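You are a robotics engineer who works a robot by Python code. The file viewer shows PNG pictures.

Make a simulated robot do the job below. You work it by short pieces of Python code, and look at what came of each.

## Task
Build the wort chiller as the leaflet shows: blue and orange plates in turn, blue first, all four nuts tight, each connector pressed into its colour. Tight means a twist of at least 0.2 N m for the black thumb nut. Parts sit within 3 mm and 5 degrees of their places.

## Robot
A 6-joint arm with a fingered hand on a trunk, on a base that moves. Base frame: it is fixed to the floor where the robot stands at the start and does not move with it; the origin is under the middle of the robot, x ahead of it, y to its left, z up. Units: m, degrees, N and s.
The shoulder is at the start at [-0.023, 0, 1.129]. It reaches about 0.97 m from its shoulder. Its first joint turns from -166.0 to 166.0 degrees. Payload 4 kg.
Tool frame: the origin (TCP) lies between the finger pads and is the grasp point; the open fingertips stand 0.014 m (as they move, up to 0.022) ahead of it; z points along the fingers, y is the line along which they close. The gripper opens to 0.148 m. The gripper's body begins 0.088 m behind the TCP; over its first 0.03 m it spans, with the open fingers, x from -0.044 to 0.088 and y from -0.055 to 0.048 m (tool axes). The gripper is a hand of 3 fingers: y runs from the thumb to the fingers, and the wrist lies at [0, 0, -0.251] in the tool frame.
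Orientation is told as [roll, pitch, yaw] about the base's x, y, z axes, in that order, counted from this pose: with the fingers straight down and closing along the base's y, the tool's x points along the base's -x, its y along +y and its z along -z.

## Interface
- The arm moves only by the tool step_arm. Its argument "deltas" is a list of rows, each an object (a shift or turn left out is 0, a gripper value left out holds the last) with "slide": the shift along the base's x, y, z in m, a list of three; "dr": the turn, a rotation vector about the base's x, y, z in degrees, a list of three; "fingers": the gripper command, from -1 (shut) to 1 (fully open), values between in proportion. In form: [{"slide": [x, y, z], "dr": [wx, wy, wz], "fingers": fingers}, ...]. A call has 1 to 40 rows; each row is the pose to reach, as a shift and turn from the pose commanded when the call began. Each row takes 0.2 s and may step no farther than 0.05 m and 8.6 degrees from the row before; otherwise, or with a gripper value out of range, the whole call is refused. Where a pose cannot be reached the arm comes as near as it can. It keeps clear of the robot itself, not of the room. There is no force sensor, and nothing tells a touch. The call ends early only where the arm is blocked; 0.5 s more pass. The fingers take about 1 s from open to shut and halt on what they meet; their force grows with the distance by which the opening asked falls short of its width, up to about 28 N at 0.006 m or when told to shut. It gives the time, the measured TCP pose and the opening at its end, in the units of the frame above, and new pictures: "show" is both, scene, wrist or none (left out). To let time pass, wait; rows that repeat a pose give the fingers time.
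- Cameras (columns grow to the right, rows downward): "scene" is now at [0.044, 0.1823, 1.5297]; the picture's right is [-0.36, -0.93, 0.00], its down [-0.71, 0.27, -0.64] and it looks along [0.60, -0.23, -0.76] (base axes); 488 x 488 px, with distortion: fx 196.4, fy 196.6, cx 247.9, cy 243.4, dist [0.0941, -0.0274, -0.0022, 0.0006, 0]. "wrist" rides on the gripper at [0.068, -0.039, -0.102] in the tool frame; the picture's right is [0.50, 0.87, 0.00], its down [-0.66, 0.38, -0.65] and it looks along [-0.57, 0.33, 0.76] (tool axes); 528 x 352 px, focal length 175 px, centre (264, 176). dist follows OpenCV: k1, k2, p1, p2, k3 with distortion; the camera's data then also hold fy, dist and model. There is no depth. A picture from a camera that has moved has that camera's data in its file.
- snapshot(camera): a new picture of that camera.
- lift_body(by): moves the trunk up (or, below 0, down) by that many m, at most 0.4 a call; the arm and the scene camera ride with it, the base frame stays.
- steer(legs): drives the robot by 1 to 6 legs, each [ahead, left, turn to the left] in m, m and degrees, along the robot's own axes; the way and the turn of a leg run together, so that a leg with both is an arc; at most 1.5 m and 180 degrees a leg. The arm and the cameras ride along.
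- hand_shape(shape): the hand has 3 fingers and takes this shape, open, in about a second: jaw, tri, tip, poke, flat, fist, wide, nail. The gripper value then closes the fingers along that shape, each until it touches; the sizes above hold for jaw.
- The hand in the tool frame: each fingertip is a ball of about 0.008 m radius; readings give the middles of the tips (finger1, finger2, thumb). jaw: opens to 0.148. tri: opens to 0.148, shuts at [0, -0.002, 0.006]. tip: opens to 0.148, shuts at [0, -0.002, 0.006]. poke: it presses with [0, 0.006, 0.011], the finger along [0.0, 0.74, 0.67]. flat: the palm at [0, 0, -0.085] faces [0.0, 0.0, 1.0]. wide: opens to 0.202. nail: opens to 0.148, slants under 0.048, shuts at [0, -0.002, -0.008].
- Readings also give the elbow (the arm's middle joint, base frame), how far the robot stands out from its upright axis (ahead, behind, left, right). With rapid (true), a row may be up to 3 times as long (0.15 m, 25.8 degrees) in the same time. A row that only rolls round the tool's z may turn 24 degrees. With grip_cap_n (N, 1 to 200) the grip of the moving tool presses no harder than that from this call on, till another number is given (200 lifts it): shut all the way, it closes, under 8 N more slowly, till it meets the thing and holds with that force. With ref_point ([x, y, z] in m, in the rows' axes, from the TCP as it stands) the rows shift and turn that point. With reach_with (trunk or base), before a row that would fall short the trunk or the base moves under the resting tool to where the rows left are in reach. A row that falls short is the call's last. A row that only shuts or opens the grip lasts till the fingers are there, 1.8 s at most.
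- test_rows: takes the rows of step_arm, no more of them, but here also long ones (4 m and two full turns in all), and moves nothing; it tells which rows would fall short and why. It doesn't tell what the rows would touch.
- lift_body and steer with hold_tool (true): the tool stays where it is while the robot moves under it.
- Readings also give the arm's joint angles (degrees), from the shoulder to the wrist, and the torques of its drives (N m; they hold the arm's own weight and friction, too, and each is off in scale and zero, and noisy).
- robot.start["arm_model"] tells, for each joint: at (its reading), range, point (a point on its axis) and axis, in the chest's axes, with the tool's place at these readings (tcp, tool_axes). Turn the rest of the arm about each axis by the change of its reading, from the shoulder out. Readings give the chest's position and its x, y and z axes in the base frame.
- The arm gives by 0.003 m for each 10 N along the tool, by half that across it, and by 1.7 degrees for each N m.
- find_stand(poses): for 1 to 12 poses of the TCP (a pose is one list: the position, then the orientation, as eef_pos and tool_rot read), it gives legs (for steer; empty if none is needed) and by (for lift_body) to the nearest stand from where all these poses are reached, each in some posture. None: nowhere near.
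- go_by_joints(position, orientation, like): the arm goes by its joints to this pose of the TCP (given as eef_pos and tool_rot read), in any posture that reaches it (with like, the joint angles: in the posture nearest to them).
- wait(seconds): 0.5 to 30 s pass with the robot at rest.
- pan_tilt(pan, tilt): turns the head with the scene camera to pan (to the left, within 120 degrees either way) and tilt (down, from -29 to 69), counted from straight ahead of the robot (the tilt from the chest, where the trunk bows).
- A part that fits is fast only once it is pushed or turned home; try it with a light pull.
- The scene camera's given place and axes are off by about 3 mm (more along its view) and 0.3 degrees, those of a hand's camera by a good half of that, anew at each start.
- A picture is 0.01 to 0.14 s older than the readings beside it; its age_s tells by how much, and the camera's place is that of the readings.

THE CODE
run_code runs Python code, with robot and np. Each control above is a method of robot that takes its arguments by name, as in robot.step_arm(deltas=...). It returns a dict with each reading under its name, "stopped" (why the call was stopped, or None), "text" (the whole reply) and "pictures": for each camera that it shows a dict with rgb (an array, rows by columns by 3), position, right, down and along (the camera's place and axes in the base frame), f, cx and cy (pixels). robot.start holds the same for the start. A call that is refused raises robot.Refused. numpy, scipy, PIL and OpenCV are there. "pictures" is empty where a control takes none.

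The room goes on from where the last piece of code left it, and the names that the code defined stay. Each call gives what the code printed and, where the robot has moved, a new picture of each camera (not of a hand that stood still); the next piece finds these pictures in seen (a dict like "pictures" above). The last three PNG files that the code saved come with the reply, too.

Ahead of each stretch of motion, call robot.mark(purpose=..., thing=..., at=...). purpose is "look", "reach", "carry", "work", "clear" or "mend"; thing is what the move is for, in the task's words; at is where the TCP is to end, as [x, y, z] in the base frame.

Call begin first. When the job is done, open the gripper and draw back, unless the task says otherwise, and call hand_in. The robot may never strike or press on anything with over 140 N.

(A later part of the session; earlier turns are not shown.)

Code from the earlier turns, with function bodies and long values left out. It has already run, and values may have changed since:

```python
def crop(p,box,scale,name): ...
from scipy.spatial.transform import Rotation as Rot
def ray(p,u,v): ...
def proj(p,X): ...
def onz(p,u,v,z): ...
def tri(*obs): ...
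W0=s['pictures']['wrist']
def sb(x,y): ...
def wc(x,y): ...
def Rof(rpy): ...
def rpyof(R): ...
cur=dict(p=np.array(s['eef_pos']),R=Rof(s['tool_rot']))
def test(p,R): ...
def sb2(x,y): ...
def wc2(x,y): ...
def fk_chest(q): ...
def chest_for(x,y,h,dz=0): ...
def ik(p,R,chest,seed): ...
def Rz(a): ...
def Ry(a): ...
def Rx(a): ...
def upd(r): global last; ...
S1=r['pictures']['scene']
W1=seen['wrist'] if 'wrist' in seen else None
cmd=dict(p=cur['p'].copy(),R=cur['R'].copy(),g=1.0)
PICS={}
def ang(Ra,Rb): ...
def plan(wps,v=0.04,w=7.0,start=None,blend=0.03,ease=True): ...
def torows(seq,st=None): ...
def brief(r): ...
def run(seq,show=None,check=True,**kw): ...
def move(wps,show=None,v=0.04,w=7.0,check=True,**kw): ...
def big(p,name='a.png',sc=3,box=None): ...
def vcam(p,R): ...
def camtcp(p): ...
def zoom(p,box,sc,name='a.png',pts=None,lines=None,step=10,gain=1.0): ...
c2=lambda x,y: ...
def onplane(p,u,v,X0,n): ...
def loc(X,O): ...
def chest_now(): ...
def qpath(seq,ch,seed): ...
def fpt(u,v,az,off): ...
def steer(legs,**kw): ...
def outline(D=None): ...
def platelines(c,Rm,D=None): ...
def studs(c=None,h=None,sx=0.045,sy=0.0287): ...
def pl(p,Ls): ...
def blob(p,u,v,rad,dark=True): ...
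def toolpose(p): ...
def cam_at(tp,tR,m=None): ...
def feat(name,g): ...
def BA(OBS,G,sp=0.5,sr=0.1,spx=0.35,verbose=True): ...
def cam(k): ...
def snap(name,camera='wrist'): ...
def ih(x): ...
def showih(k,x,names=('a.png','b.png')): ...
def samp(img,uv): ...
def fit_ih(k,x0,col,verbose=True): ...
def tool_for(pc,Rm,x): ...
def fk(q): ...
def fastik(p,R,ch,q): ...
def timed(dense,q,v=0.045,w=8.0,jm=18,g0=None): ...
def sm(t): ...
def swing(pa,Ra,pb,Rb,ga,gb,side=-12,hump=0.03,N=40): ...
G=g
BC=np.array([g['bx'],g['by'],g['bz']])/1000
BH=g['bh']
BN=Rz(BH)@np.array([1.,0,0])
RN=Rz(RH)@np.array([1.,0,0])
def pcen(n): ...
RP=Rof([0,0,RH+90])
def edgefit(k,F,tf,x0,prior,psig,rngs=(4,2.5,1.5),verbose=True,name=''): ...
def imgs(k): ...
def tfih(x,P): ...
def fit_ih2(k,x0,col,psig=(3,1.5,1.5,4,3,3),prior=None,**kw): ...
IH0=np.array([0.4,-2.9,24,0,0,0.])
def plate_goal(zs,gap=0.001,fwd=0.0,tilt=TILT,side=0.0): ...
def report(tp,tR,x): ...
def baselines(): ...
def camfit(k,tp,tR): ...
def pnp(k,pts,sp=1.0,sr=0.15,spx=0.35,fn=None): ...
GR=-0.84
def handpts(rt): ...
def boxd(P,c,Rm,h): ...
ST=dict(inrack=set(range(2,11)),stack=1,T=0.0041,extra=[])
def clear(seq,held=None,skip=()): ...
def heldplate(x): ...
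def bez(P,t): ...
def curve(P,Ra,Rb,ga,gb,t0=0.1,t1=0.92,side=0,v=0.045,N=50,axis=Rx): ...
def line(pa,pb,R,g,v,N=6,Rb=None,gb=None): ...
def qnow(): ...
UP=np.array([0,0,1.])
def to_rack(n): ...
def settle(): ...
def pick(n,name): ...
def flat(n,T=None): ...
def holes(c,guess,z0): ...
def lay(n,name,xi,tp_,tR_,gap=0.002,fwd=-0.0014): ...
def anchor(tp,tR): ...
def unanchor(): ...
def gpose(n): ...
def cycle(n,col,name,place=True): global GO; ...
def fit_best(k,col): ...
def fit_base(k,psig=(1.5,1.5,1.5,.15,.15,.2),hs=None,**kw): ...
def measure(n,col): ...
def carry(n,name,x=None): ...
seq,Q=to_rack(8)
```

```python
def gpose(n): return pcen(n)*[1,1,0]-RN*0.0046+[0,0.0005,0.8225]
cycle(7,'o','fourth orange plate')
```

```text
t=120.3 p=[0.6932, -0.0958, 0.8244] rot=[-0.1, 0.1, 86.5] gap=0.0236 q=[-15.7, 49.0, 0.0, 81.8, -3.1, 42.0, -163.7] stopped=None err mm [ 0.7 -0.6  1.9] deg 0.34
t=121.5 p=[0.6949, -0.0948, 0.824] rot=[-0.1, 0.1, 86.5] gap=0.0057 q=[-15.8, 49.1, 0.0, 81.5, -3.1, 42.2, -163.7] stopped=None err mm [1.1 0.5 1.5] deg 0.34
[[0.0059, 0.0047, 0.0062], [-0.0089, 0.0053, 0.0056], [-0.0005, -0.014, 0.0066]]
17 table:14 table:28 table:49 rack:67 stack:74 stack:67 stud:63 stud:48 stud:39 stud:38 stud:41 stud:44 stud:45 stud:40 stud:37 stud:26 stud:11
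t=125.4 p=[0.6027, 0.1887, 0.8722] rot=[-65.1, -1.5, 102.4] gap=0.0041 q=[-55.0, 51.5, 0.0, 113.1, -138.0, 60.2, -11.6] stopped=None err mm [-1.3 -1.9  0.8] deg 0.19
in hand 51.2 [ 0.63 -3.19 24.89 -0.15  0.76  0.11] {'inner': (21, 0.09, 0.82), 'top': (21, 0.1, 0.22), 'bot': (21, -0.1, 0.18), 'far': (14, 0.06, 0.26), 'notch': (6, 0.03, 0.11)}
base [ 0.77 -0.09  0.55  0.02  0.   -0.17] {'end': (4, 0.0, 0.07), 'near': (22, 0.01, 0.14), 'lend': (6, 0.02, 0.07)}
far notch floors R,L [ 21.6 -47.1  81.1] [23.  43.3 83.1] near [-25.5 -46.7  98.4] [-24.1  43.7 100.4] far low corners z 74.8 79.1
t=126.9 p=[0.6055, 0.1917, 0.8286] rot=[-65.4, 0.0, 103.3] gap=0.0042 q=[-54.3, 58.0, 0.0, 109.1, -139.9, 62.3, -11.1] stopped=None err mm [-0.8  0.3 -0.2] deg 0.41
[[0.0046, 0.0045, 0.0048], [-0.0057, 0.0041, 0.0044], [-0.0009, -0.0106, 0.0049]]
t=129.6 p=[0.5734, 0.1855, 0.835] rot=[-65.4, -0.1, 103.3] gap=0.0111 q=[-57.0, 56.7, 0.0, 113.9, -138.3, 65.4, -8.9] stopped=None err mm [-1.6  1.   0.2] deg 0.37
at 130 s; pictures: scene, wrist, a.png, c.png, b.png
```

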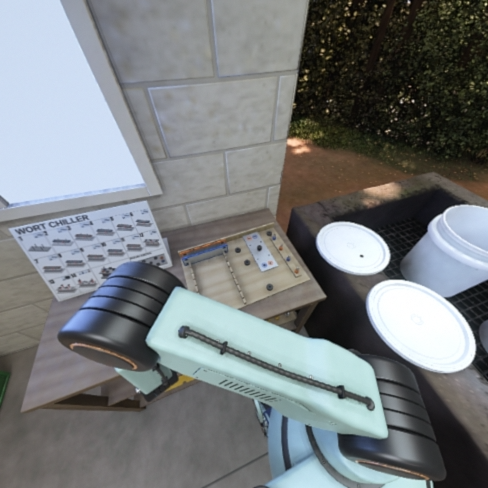

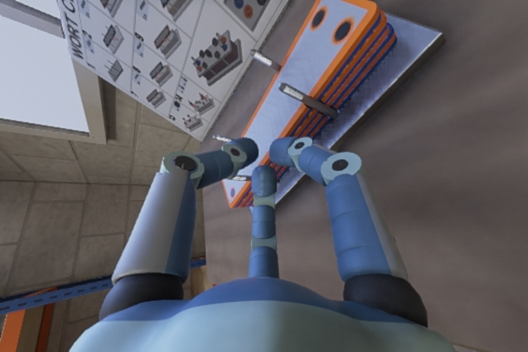

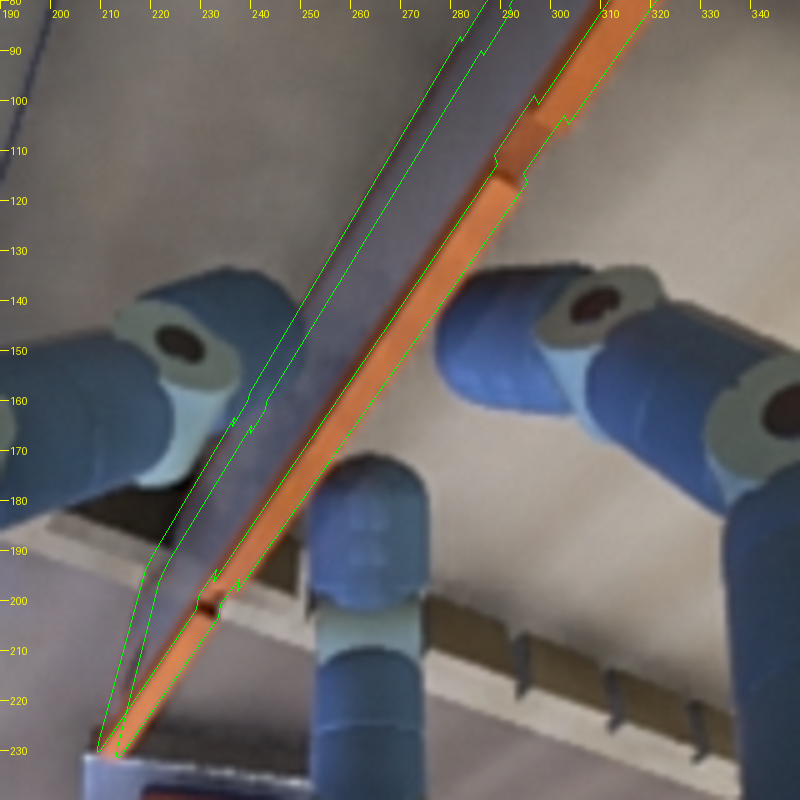

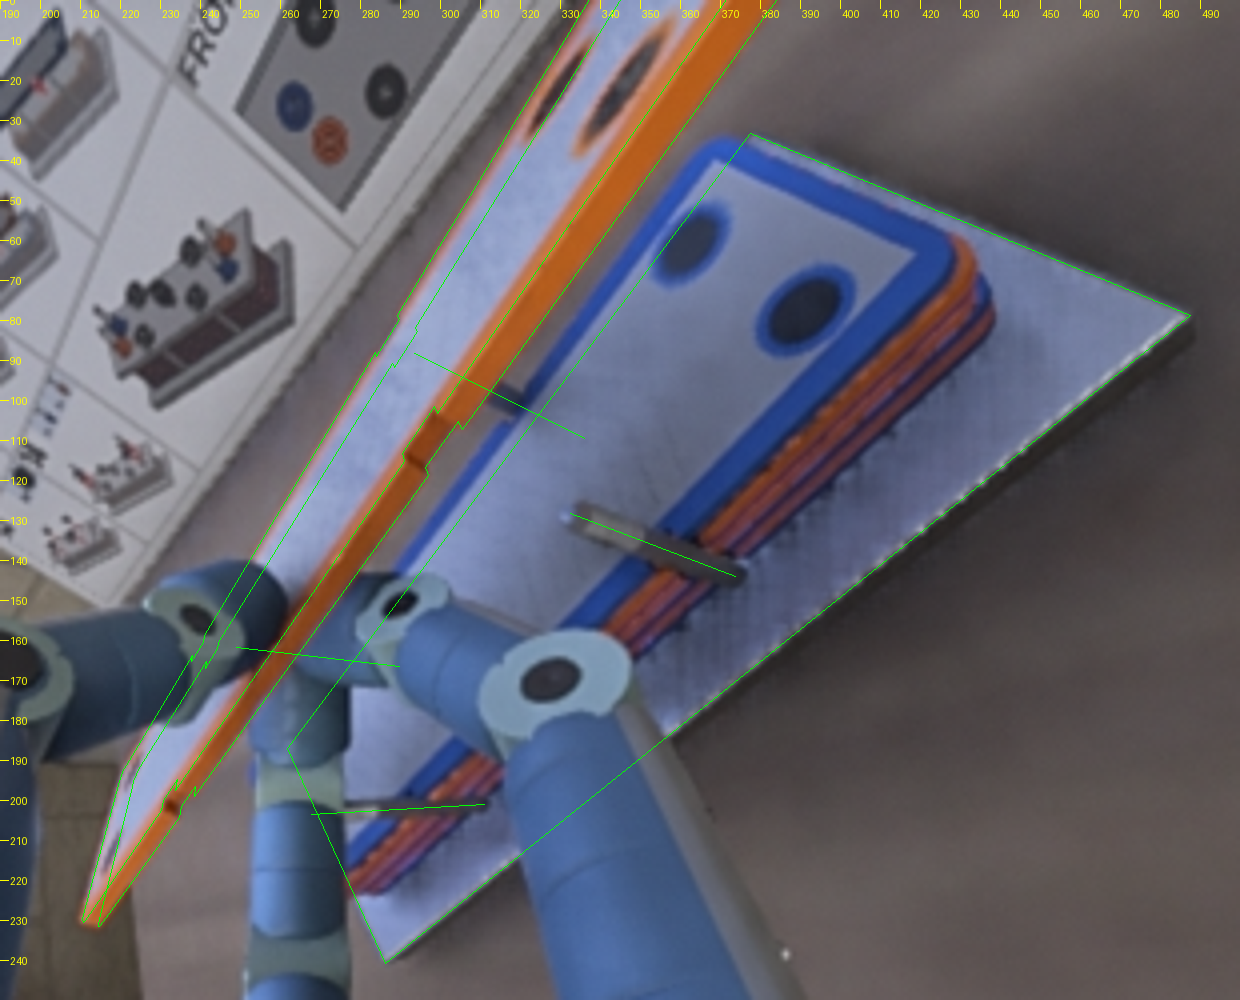

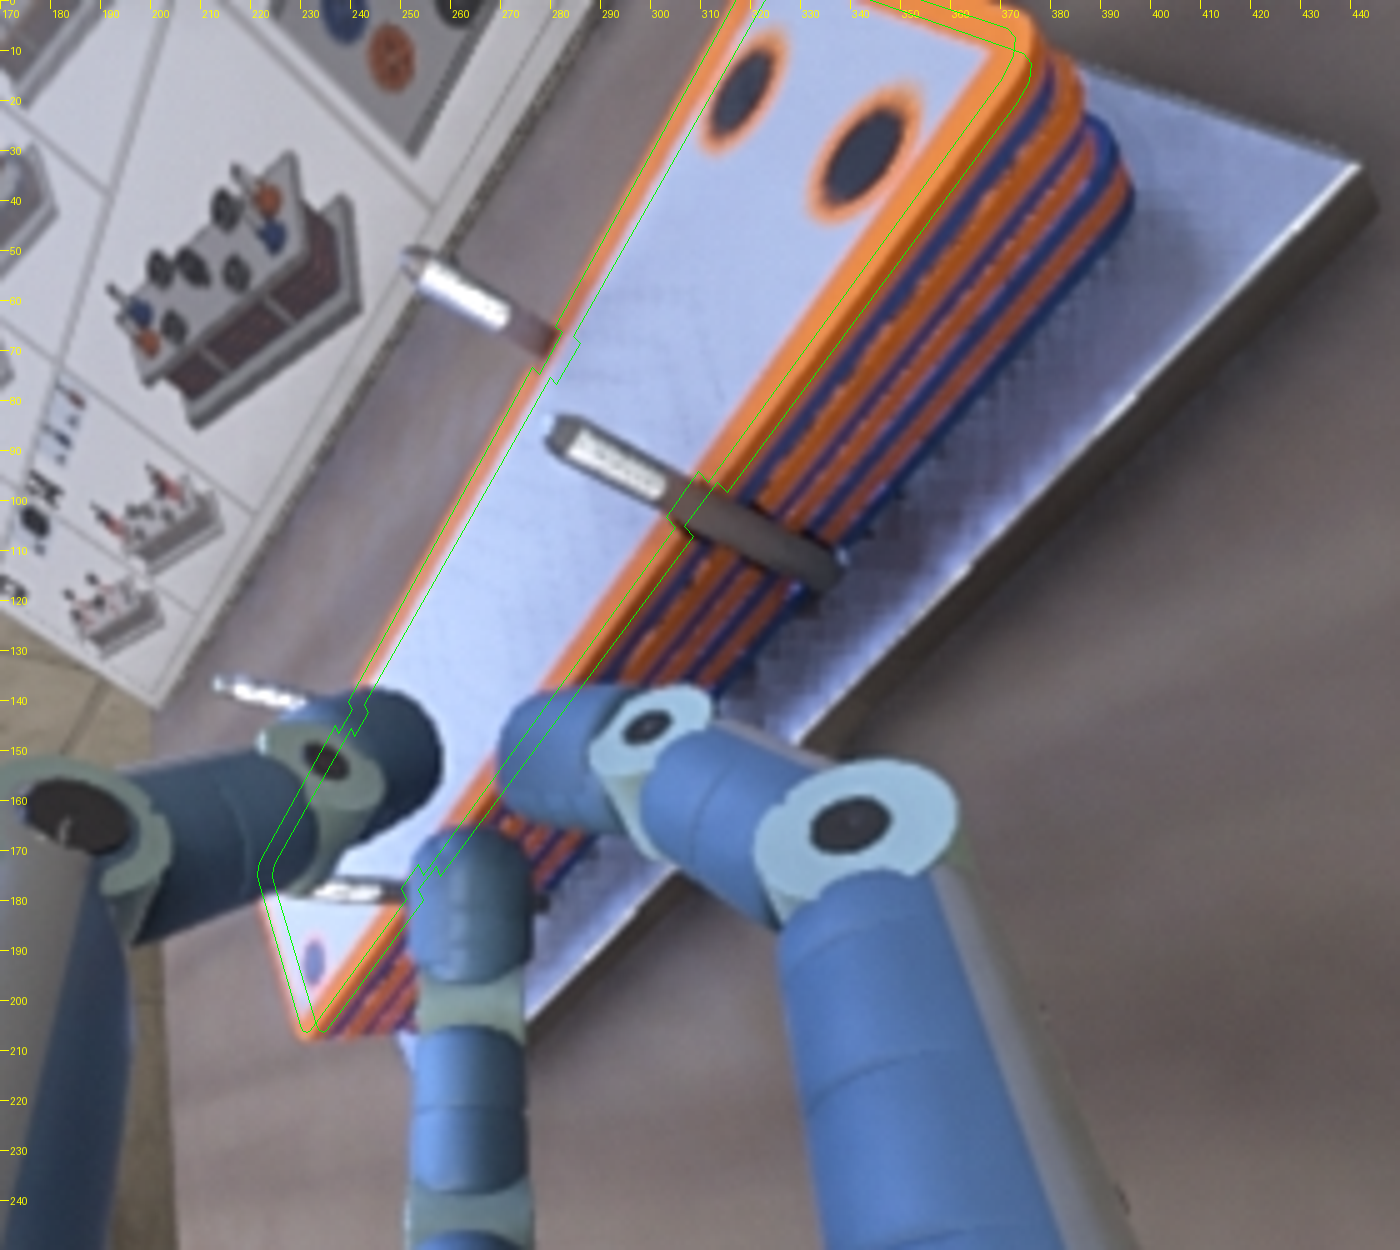

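```python
seq,Q=to_rack(9);print(clear(seq),Q[-1].round(0),Q[:,5].min())
cycle(9,'b','fifth blue plate')
```

```text
stud:24 stud:26 stud:37 stud:51 stud:68 stud:82 stack:91 stack:98 rack:101 rack:91 rack:77 rack:60 rack:38 rack:13 rack:5 rack:1 rack:-1 [ -14.   58.   62.   -2.   53. -166.] -165.7767778681489
t=133.3 p=[0.7557, -0.0984, 0.8232] rot=[0.0, 0.0, 86.2] gap=0.0228 q=[-14.5, 58.0, 0.0, 61.8, -2.3, 53.2, -165.7] stopped=None err mm [-0.8  1.1  0.7] deg 0.01
t=134.6 p=[0.7573, -0.0991, 0.8225] rot=[0.0, 0.0, 86.2] gap=0.0038 q=[-14.4, 58.1, 0.0, 61.7, -2.3, 53.2, -165.7] stopped=None err mm [-0.5  0.5  0. ] deg 0.01
[[0.0069, 0.0045, 0.0062], [-0.0054, 0.004, 0.0056], [-0.0004, -0.0118, 0.0066]]
17 rack:10 rack:19 rack:27 rack:42 rack:63 rack:80 stack:76 stud:62 stud:51 stud:46 stud:45 stud:45 stud:46 stud:40 stud:37 stud:26 stud:11
t=138.5 p=[0.6018, 0.1906, 0.8729] rot=[-65.4, -1.6, 102.4] gap=0.0037 q=[-55.2, 51.7, 0.0, 112.8, -138.0, 60.5, -11.6] stopped=None err mm [-2.2 -0.   1.5] deg 0.33
in hand 61.1 [ 1.49 -2.34 23.84 -0.55  0.77 -2.16] {'inner': (21, -0.05, 0.46), 'top': (21, 0.09, 0.19), 'bot': (20, -0.1, 0.15), 'far': (14, 0.01, 0.06), 'notch': (6, 0.03, 0.13)}
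base [ 1.16  0.19 -0.33  0.03 -0.   -0.13] {'end': (4, 0.06, 0.58), 'near': (22, 0.01, 0.11), 'lend': (6, 0.03, 0.05)}
far notch floors R,L [ 21.5 -46.3  82. ] [21.3 44.1 80.8] near [-25.6 -46.2  99.4] [-25.8  44.2  98.2] far low corners z 77.6 74.9
at 138 s; pictures: scene, wrist, a.png, c.png
```

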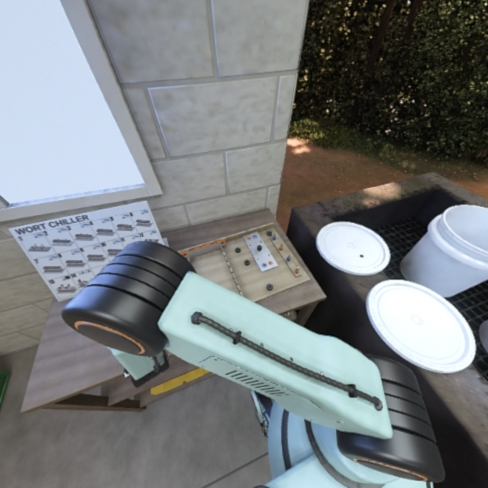

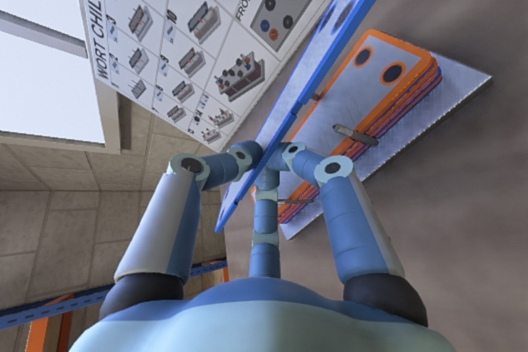

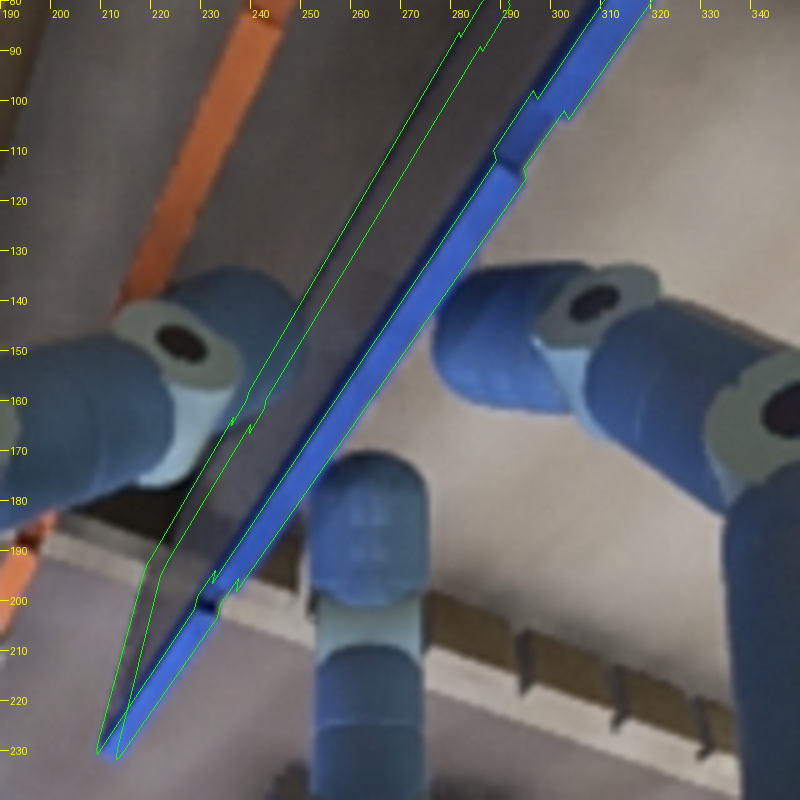

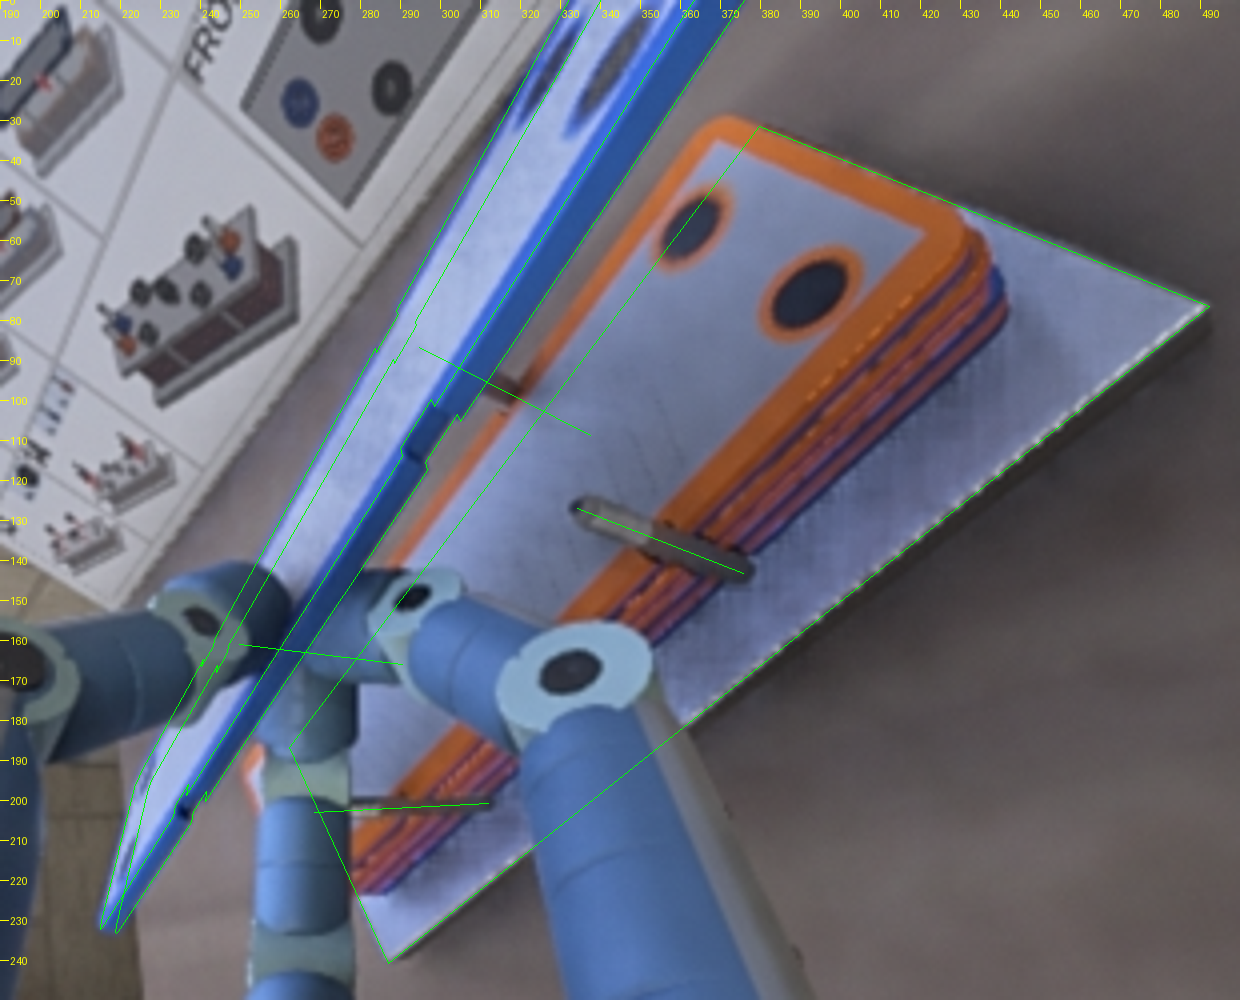

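```python
def fit_base(k,psig=(1.5,1.5,1.5,.15,.15,.2),hs=None,**kw):
    Y,C,rgb=imgs(k);B_=rgb[...,2];tp,tR=toolpose(PICS[k]);bw,bl=G['bw']/1000,G['bl']/1000;F=[]
    for a in np.linspace(-.045,-.027,9):F.append(('end',[a,-bl,0],[1,0,0],[0,-1,0],B_,'fall',.25,8))
    for b in np.r_[np.linspace(-.11,-.04,14),np.linspace(.06,.108,8)]:F.append(('near',[-bw,b,0],[0,1,0],[-1,0,0],B_,'fall',.3,8))
    for a in np.linspace(-.045,-.034,6):F.append(('lend',[a,bl,0],[1,0,0],[0,1,0],B_,'fall',.2,8))
    def pose(x):return tp+x[:3]/1000,Rot.from_rotvec(x[3:],degrees=True).as_matrix()@tR
    def tf(x,P):
        a,R=pose(x);return (BC+P@Rz(BH).T-a)@R
    x,st=edgefit(k,F,tf,np.zeros(6),np.zeros(6),np.array(psig),name='base',**kw);return (*pose(x),x,st)
ok,xi,tp_,tR_=measure(9,'b')
if ok:lay(9,'fifth blue plate',xi,tp_,tR_);zoom(cam('p9c'),(200,30,350,160),7,'a.png')
```

```text
in hand 61.1 [ 1.49 -2.34 23.84 -0.55  0.77 -2.16] {'inner': (21, -0.05, 0.46), 'top': (21, 0.09, 0.19), 'bot': (20, -0.1, 0.15), 'far': (14, 0.01, 0.06), 'notch': (6, 0.03, 0.13)}
base [ 1.13  0.17 -0.28  0.02 -0.01 -0.14] {'end': (9, -0.0, 0.08), 'near': (22, -0.0, 0.11), 'lend': (6, 0.01, 0.07)}
far notch floors R,L [ 21.4 -46.3  82.1] [21.2 44.1 80.9] near [-25.6 -46.2  99.5] [-25.8  44.2  98.3] far low corners z 77.6 75.0
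t=140.0 p=[0.6066, 0.1919, 0.8343] rot=[-65.5, -1.7, 102.3] gap=0.0039 q=[-54.3, 57.6, 0.0, 109.2, -139.9, 62.3, -9.3] stopped=None err mm [-0.7 -0.7  0.8] deg 0.62
[[0.0055, 0.0051, 0.0037], [-0.0043, 0.0049, 0.0044], [0.0002, -0.0087, 0.0047]]
t=142.7 p=[0.5753, 0.1864, 0.841] rot=[-65.7, -1.7, 102.5] gap=0.0121 q=[-57.0, 56.1, 0.0, 114.2, -138.2, 65.3, -7.2] stopped=None err mm [-0.8  0.7  1.5] deg 0.71
at 143 s; pictures: scene, wrist, b.png, a.png
```

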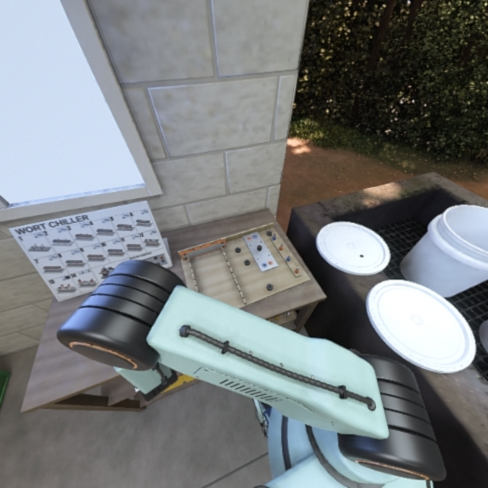

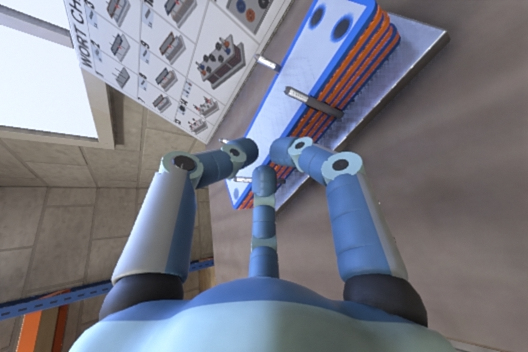

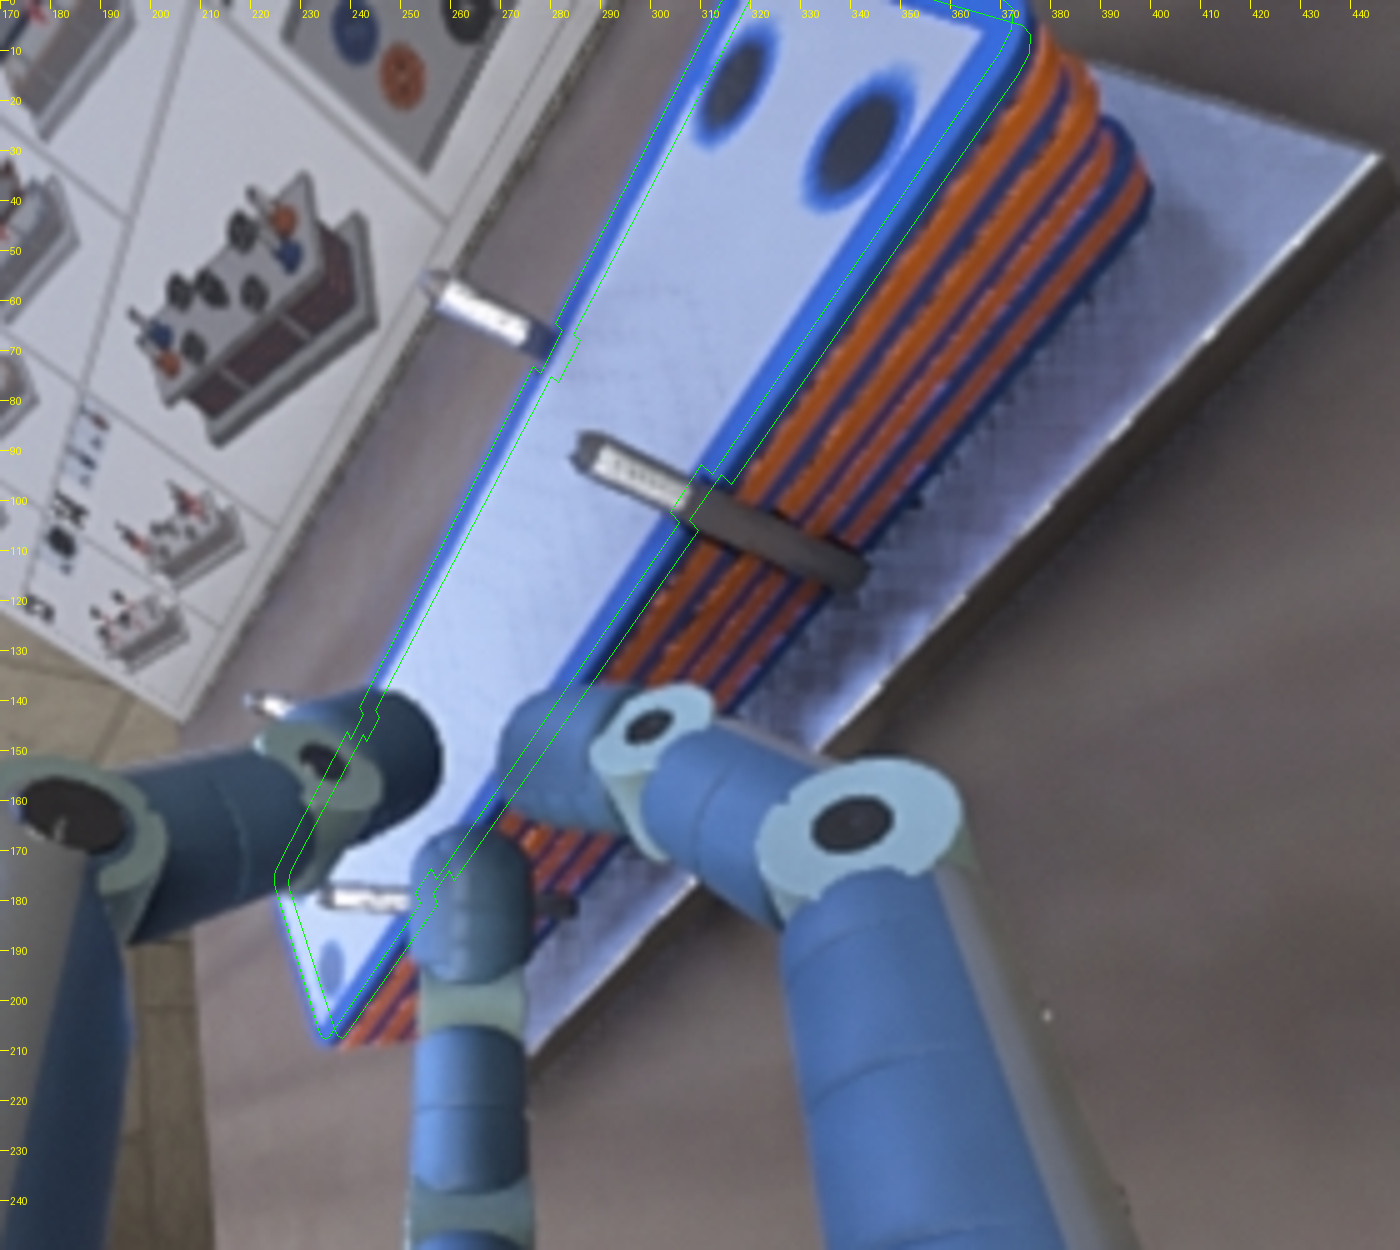

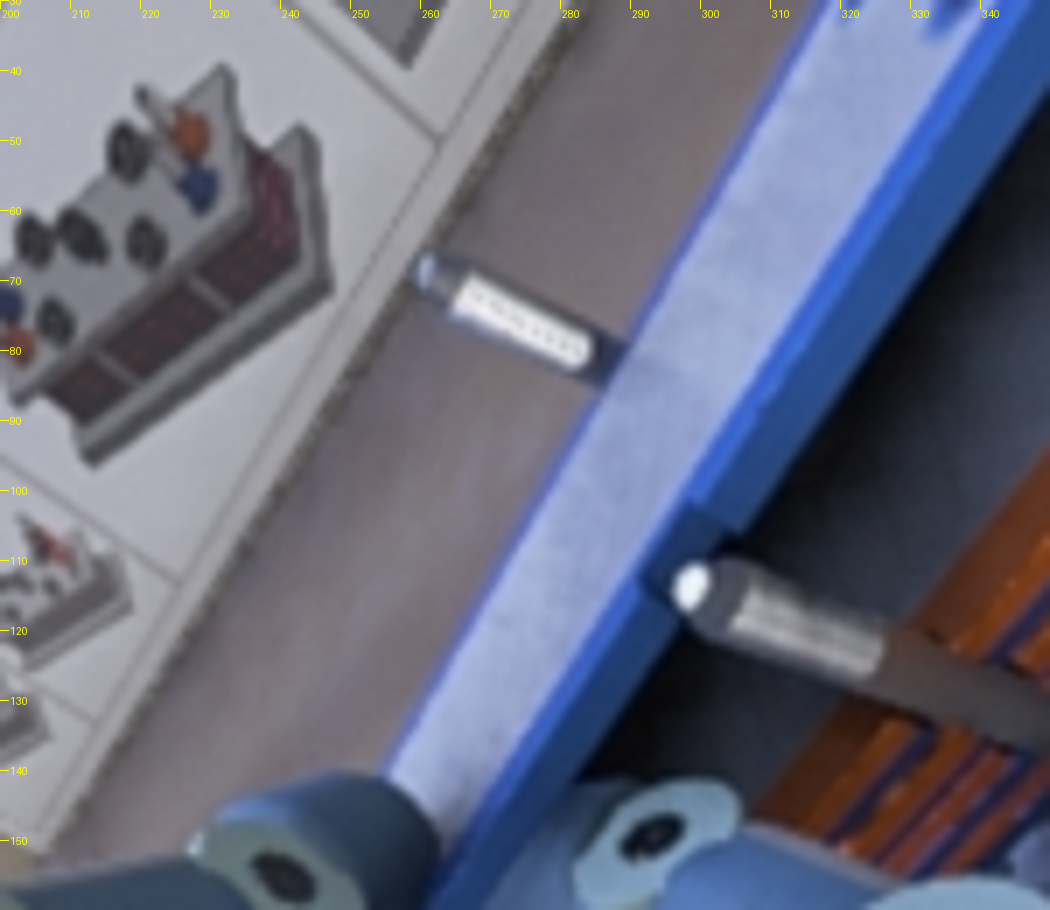

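```python
def lay(n,name,xi,tp_,tR_,gap=0.0015,fwd=-0.0014,tilt=23):
    zs=BC[2]+ST['stack']*ST['T']
    anchor(tp_,tR_)
    p0,Rq=tool_for(*plate_goal(BC[2],gap=0.069,fwd=-0.0028,tilt=tilt),xi)
    p1,_=tool_for(*plate_goal(zs,gap=0.009,fwd=-0.0026,tilt=tilt),xi)
    p2,_=tool_for(*plate_goal(zs,gap=gap,fwd=fwd,tilt=tilt),xi)
    seq=plan([(p0,Rq),(p1,Rq),(p2,Rq)],v=[0.007,0.011,0.005])+[(p2,Rq,-1)]
    r=run(seq);settle();c=snap(f'p{n}c');print(r['fingertips'])
    if r['stopped'] or np.linalg.norm(cur['p']-p2)>0.0045 or min(t[2] for t in r['fingertips'])<0.001:print('held up');return False
    robot.mark(purpose='clear',thing=name,at=(p2-BN*0.032).tolist())
    r=run([(p2,Rq,GR)]+plan([(p2-BN*0.022,Rq,GR),(p2-BN*0.032+[0,0,0.006],Rq,GR)],v=[0.0055,0.01],start=dict(p=p2,R=Rq,g=GR)))
    settle();c=snap(f'p{n}e');ST['stack']+=1
    zoom(c,(170,0,450,250),5,'b.png',lines=pl(c,flat(ST['stack'])));return True
seq,Q=to_rack(10);print(clear(seq),Q[-1].round(0),Q[:,5].min())
cycle(10,'o','fifth orange plate')
```

```text
stud:24 stud:26 stud:38 stud:50 stud:67 stack:81 stack:86 stack:92 stack:99 rack:106 rack:92 rack:74 rack:56 rack:34 rack:12 rack:5 rack:3 rack:3 [ -14.   64.   48.   -2.   60. -167.] -166.72336134679284
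t=146.7 p=[0.7894, -0.1014, 0.8236] rot=[-0.1, 0.1, 86.2] gap=0.0245 q=[-13.9, 64.1, 0.0, 48.5, -2.1, 60.1, -166.6] stopped=None err mm [1.  0.2 1.1] deg 0.14
t=148.2 p=[0.7889, -0.1016, 0.8223] rot=[-0.2, 0.1, 86.2] gap=0.0038 q=[-13.9, 64.3, 0.0, 48.2, -2.1, 60.2, -166.7] stopped=None err mm [-0.8  0.1 -0.2] deg 0.22
[[0.0062, 0.0045, 0.0049], [-0.0036, 0.0046, 0.0069], [0.0002, -0.0106, 0.0057]]
18 table:14 table:27 table:47 leaf:45 leaf:49 leaf:65 leaf:81 stud:81 stud:66 stud:57 stud:53 stud:51 stud:49 stud:47 stud:41 stud:37 stud:25 stud:11
t=152.2 p=[0.6048, 0.1916, 0.8708] rot=[-65.2, -1.3, 102.6] gap=0.0045 q=[-55.0, 51.7, 0.0, 112.4, -138.0, 59.8, -12.1] stopped=None err mm [ 0.8  1.  -0.6] deg 0.25
in hand 47.9 [ 1.57 -2.52 24.13 -0.07  0.25 -2.06] {'inner': (21, 0.12, 0.89), 'top': (21, 0.12, 0.21), 'bot': (20, 0.08, 0.27), 'far': (14, 0.05, 0.25), 'notch': (6, -0.0, 0.09)}
base [ 1.41  0.34  0.58  0.03  0.   -0.14] {'end': (9, -0.01, 0.09), 'near': (22, 0.01, 0.14), 'lend': (6, 0.0, 0.08)}
far notch floors R,L [ 24.4 -45.6  81.8] [23.3 44.8 80.8] near [-22.8 -46.   98.9] [-23.9  44.4  98. ] far low corners z 77.2 75.1
t=153.7 p=[0.6033, 0.1909, 0.8355] rot=[-67.4, -2.0, 101.6] gap=0.0045 q=[-55.0, 58.2, 0.0, 109.3, -138.9, 64.8, -8.7] stopped=None err mm [-3.2 -1.8 -0.5] deg 0.37
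[[0.0061, 0.0055, 0.0043], [-0.0029, 0.0044, 0.0053], [0.0001, -0.0089, 0.0044]]
t=156.2 p=[0.5739, 0.1843, 0.8432] rot=[-67.4, -2.0, 101.6] gap=0.0108 q=[-57.6, 56.7, 0.0, 114.3, -137.3, 67.7, -6.5] stopped=None err mm [-1.3 -1.6  1.2] deg 0.37
at 156 s; pictures: scene, wrist, a.png, c.png, b.png
```

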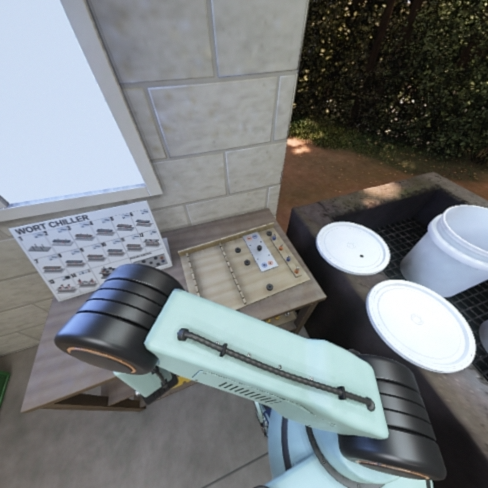

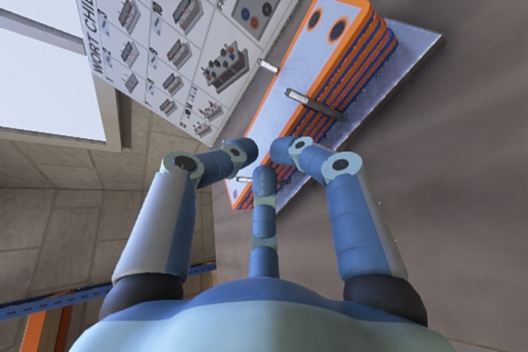

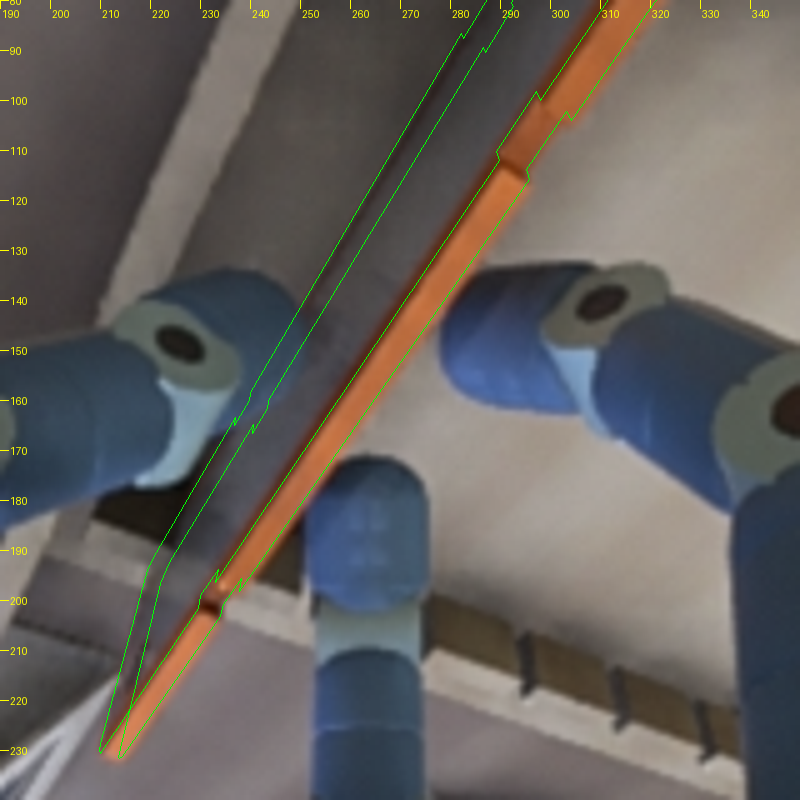

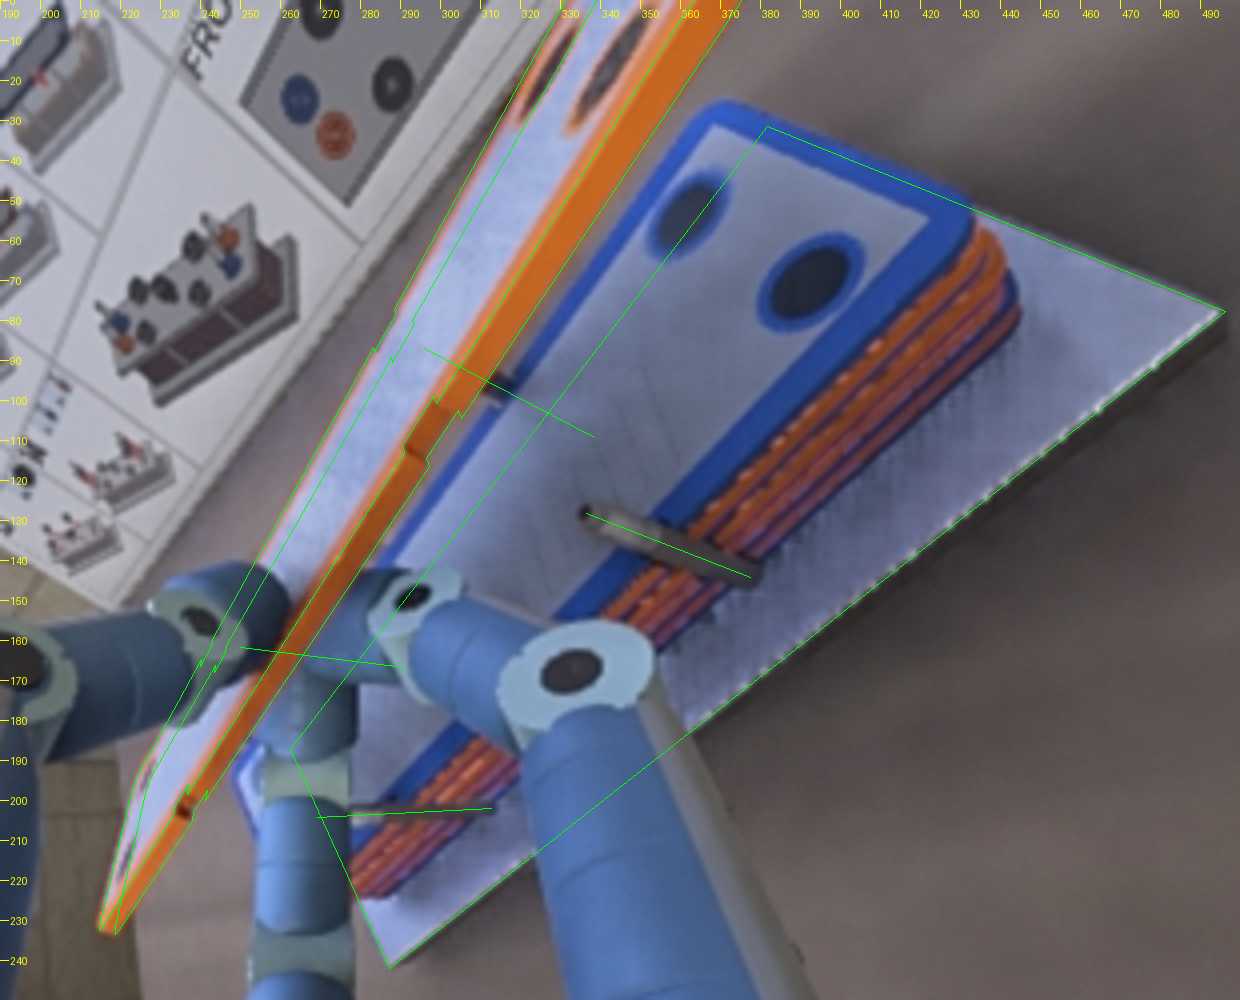

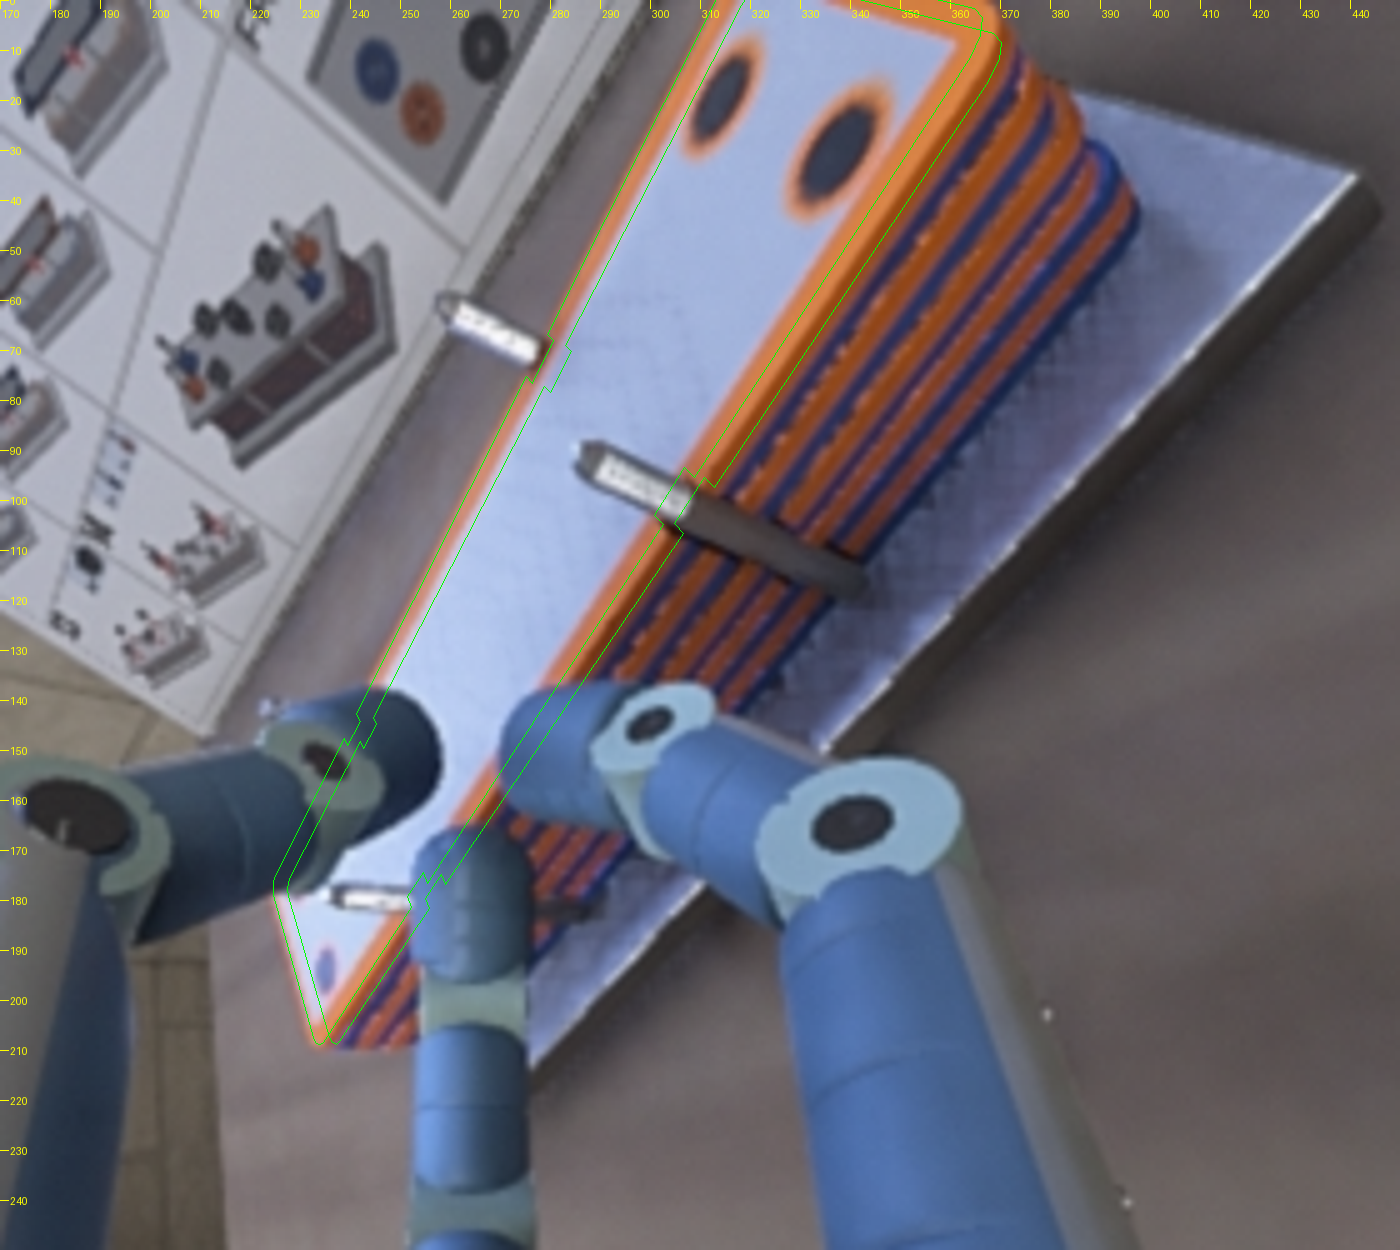

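```python
unanchor()
S2=snap('s10','scene')
def sc1(x,y):return (S1,190+x/7-.5,210+y/7-.5)
def wc1(x,y):return (W1,190+x/6,120+y/6)
def wc0(x,y):return (W0,140+x/4,60+y/4)
ZB=0.769
for n,a,b,z in [('nut1',(702,494),(702,368),ZB+.009),('nut2',(535,330),(588,573),ZB+.009),('nut3',(463,246),(527,654),ZB+.009),('nut4',(672,133),(191,598),ZB+.009),
  ('red near',(693,331),(467,466),ZB+.006),('blue near',(655,346),(520,486),ZB+.006),('blue far',(573,156),(320,643),ZB+.006),('red far',(536,165),(366,658),ZB+.006),('h',(680,279),(401,507),ZB+.006),('h',(607,304),(501,541),ZB+.006),('h',(616,190),(329,597),ZB+.006),
  ('c1',(884,389),(398,287),.785),('c2',(820,306),(327,394),.785),('c3',(763,232),(268,486),.785),('c4',(709,166),(218,565),.785),('c1tip',(897,358),(397,335),.81),('c3tip',(774,205),(262,540),.81)]:
    print(n,*tri(sc1(*a),wc1(*b)),onz(*wc1(*b),z))
zoom(S2,(225,215,320,305),12,'a.png');zoom(cam('w5'),(0,95,80,205),10,'b.png',gain=1.3)
```

```text
nut1 [ 0.5047 -0.2829  0.7771] [0.0055, 0.0055] [ 0.4976 -0.284   0.778 ]
nut2 [ 0.6591 -0.253   0.7758] [0.0052, 0.0052] [ 0.6492 -0.2554  0.778 ]
nut3 [ 0.7475 -0.2444  0.7732] [0.0056, 0.0056] [ 0.7322 -0.2489  0.778 ]
nut4 [ 0.7811 -0.4425  0.7686] [0.0043, 0.0043] [ 0.7605 -0.4434  0.778 ]
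red near [ 0.6124 -0.3489  0.7728] [0.0059, 0.0059] [ 0.6025 -0.3499  0.775 ]
blue near [ 0.6128 -0.3189  0.7742] [0.0055, 0.0055] [ 0.6047 -0.3195  0.775 ]
blue far [ 0.7911 -0.3606  0.7709] [0.0052, 0.0052] [ 0.7766 -0.362   0.775 ]
red far [ 0.7939 -0.3302  0.772 ] [0.0057, 0.0057] [ 0.78   -0.3317  0.775 ]
h [ 0.6547 -0.3663  0.7724] [0.0054, 0.0054] [ 0.6443 -0.3671  0.775 ]
h [ 0.6564 -0.308   0.7747] [0.0059, 0.0059] [ 0.6477 -0.3084  0.775 ]
h [ 0.7474 -0.3717  0.7699] [0.0056, 0.0056] [ 0.7319 -0.3732  0.775 ]
c1 [ 0.5153 -0.427   0.7825] [0.0056, 0.0056] [ 0.5068 -0.4269  0.785 ]
c2 [ 0.5876 -0.432   0.7809] [0.0062, 0.0062] [ 0.5757 -0.432   0.785 ]
c3 [ 0.659  -0.4364  0.7808] [0.006, 0.006] [ 0.6457 -0.4362  0.785 ]
c4 [ 0.7311 -0.4401  0.7796] [0.005, 0.005] [ 0.7161 -0.4402  0.785 ]
c1tip [ 0.5157 -0.427   0.8142] [0.0069, 0.0069] [ 0.5106 -0.4248  0.81  ]
c3tip [ 0.6561 -0.4352  0.8147] [0.0049, 0.0049] [ 0.6549 -0.4328  0.81  ]
at 156 s; pictures: a.png, b.png
```

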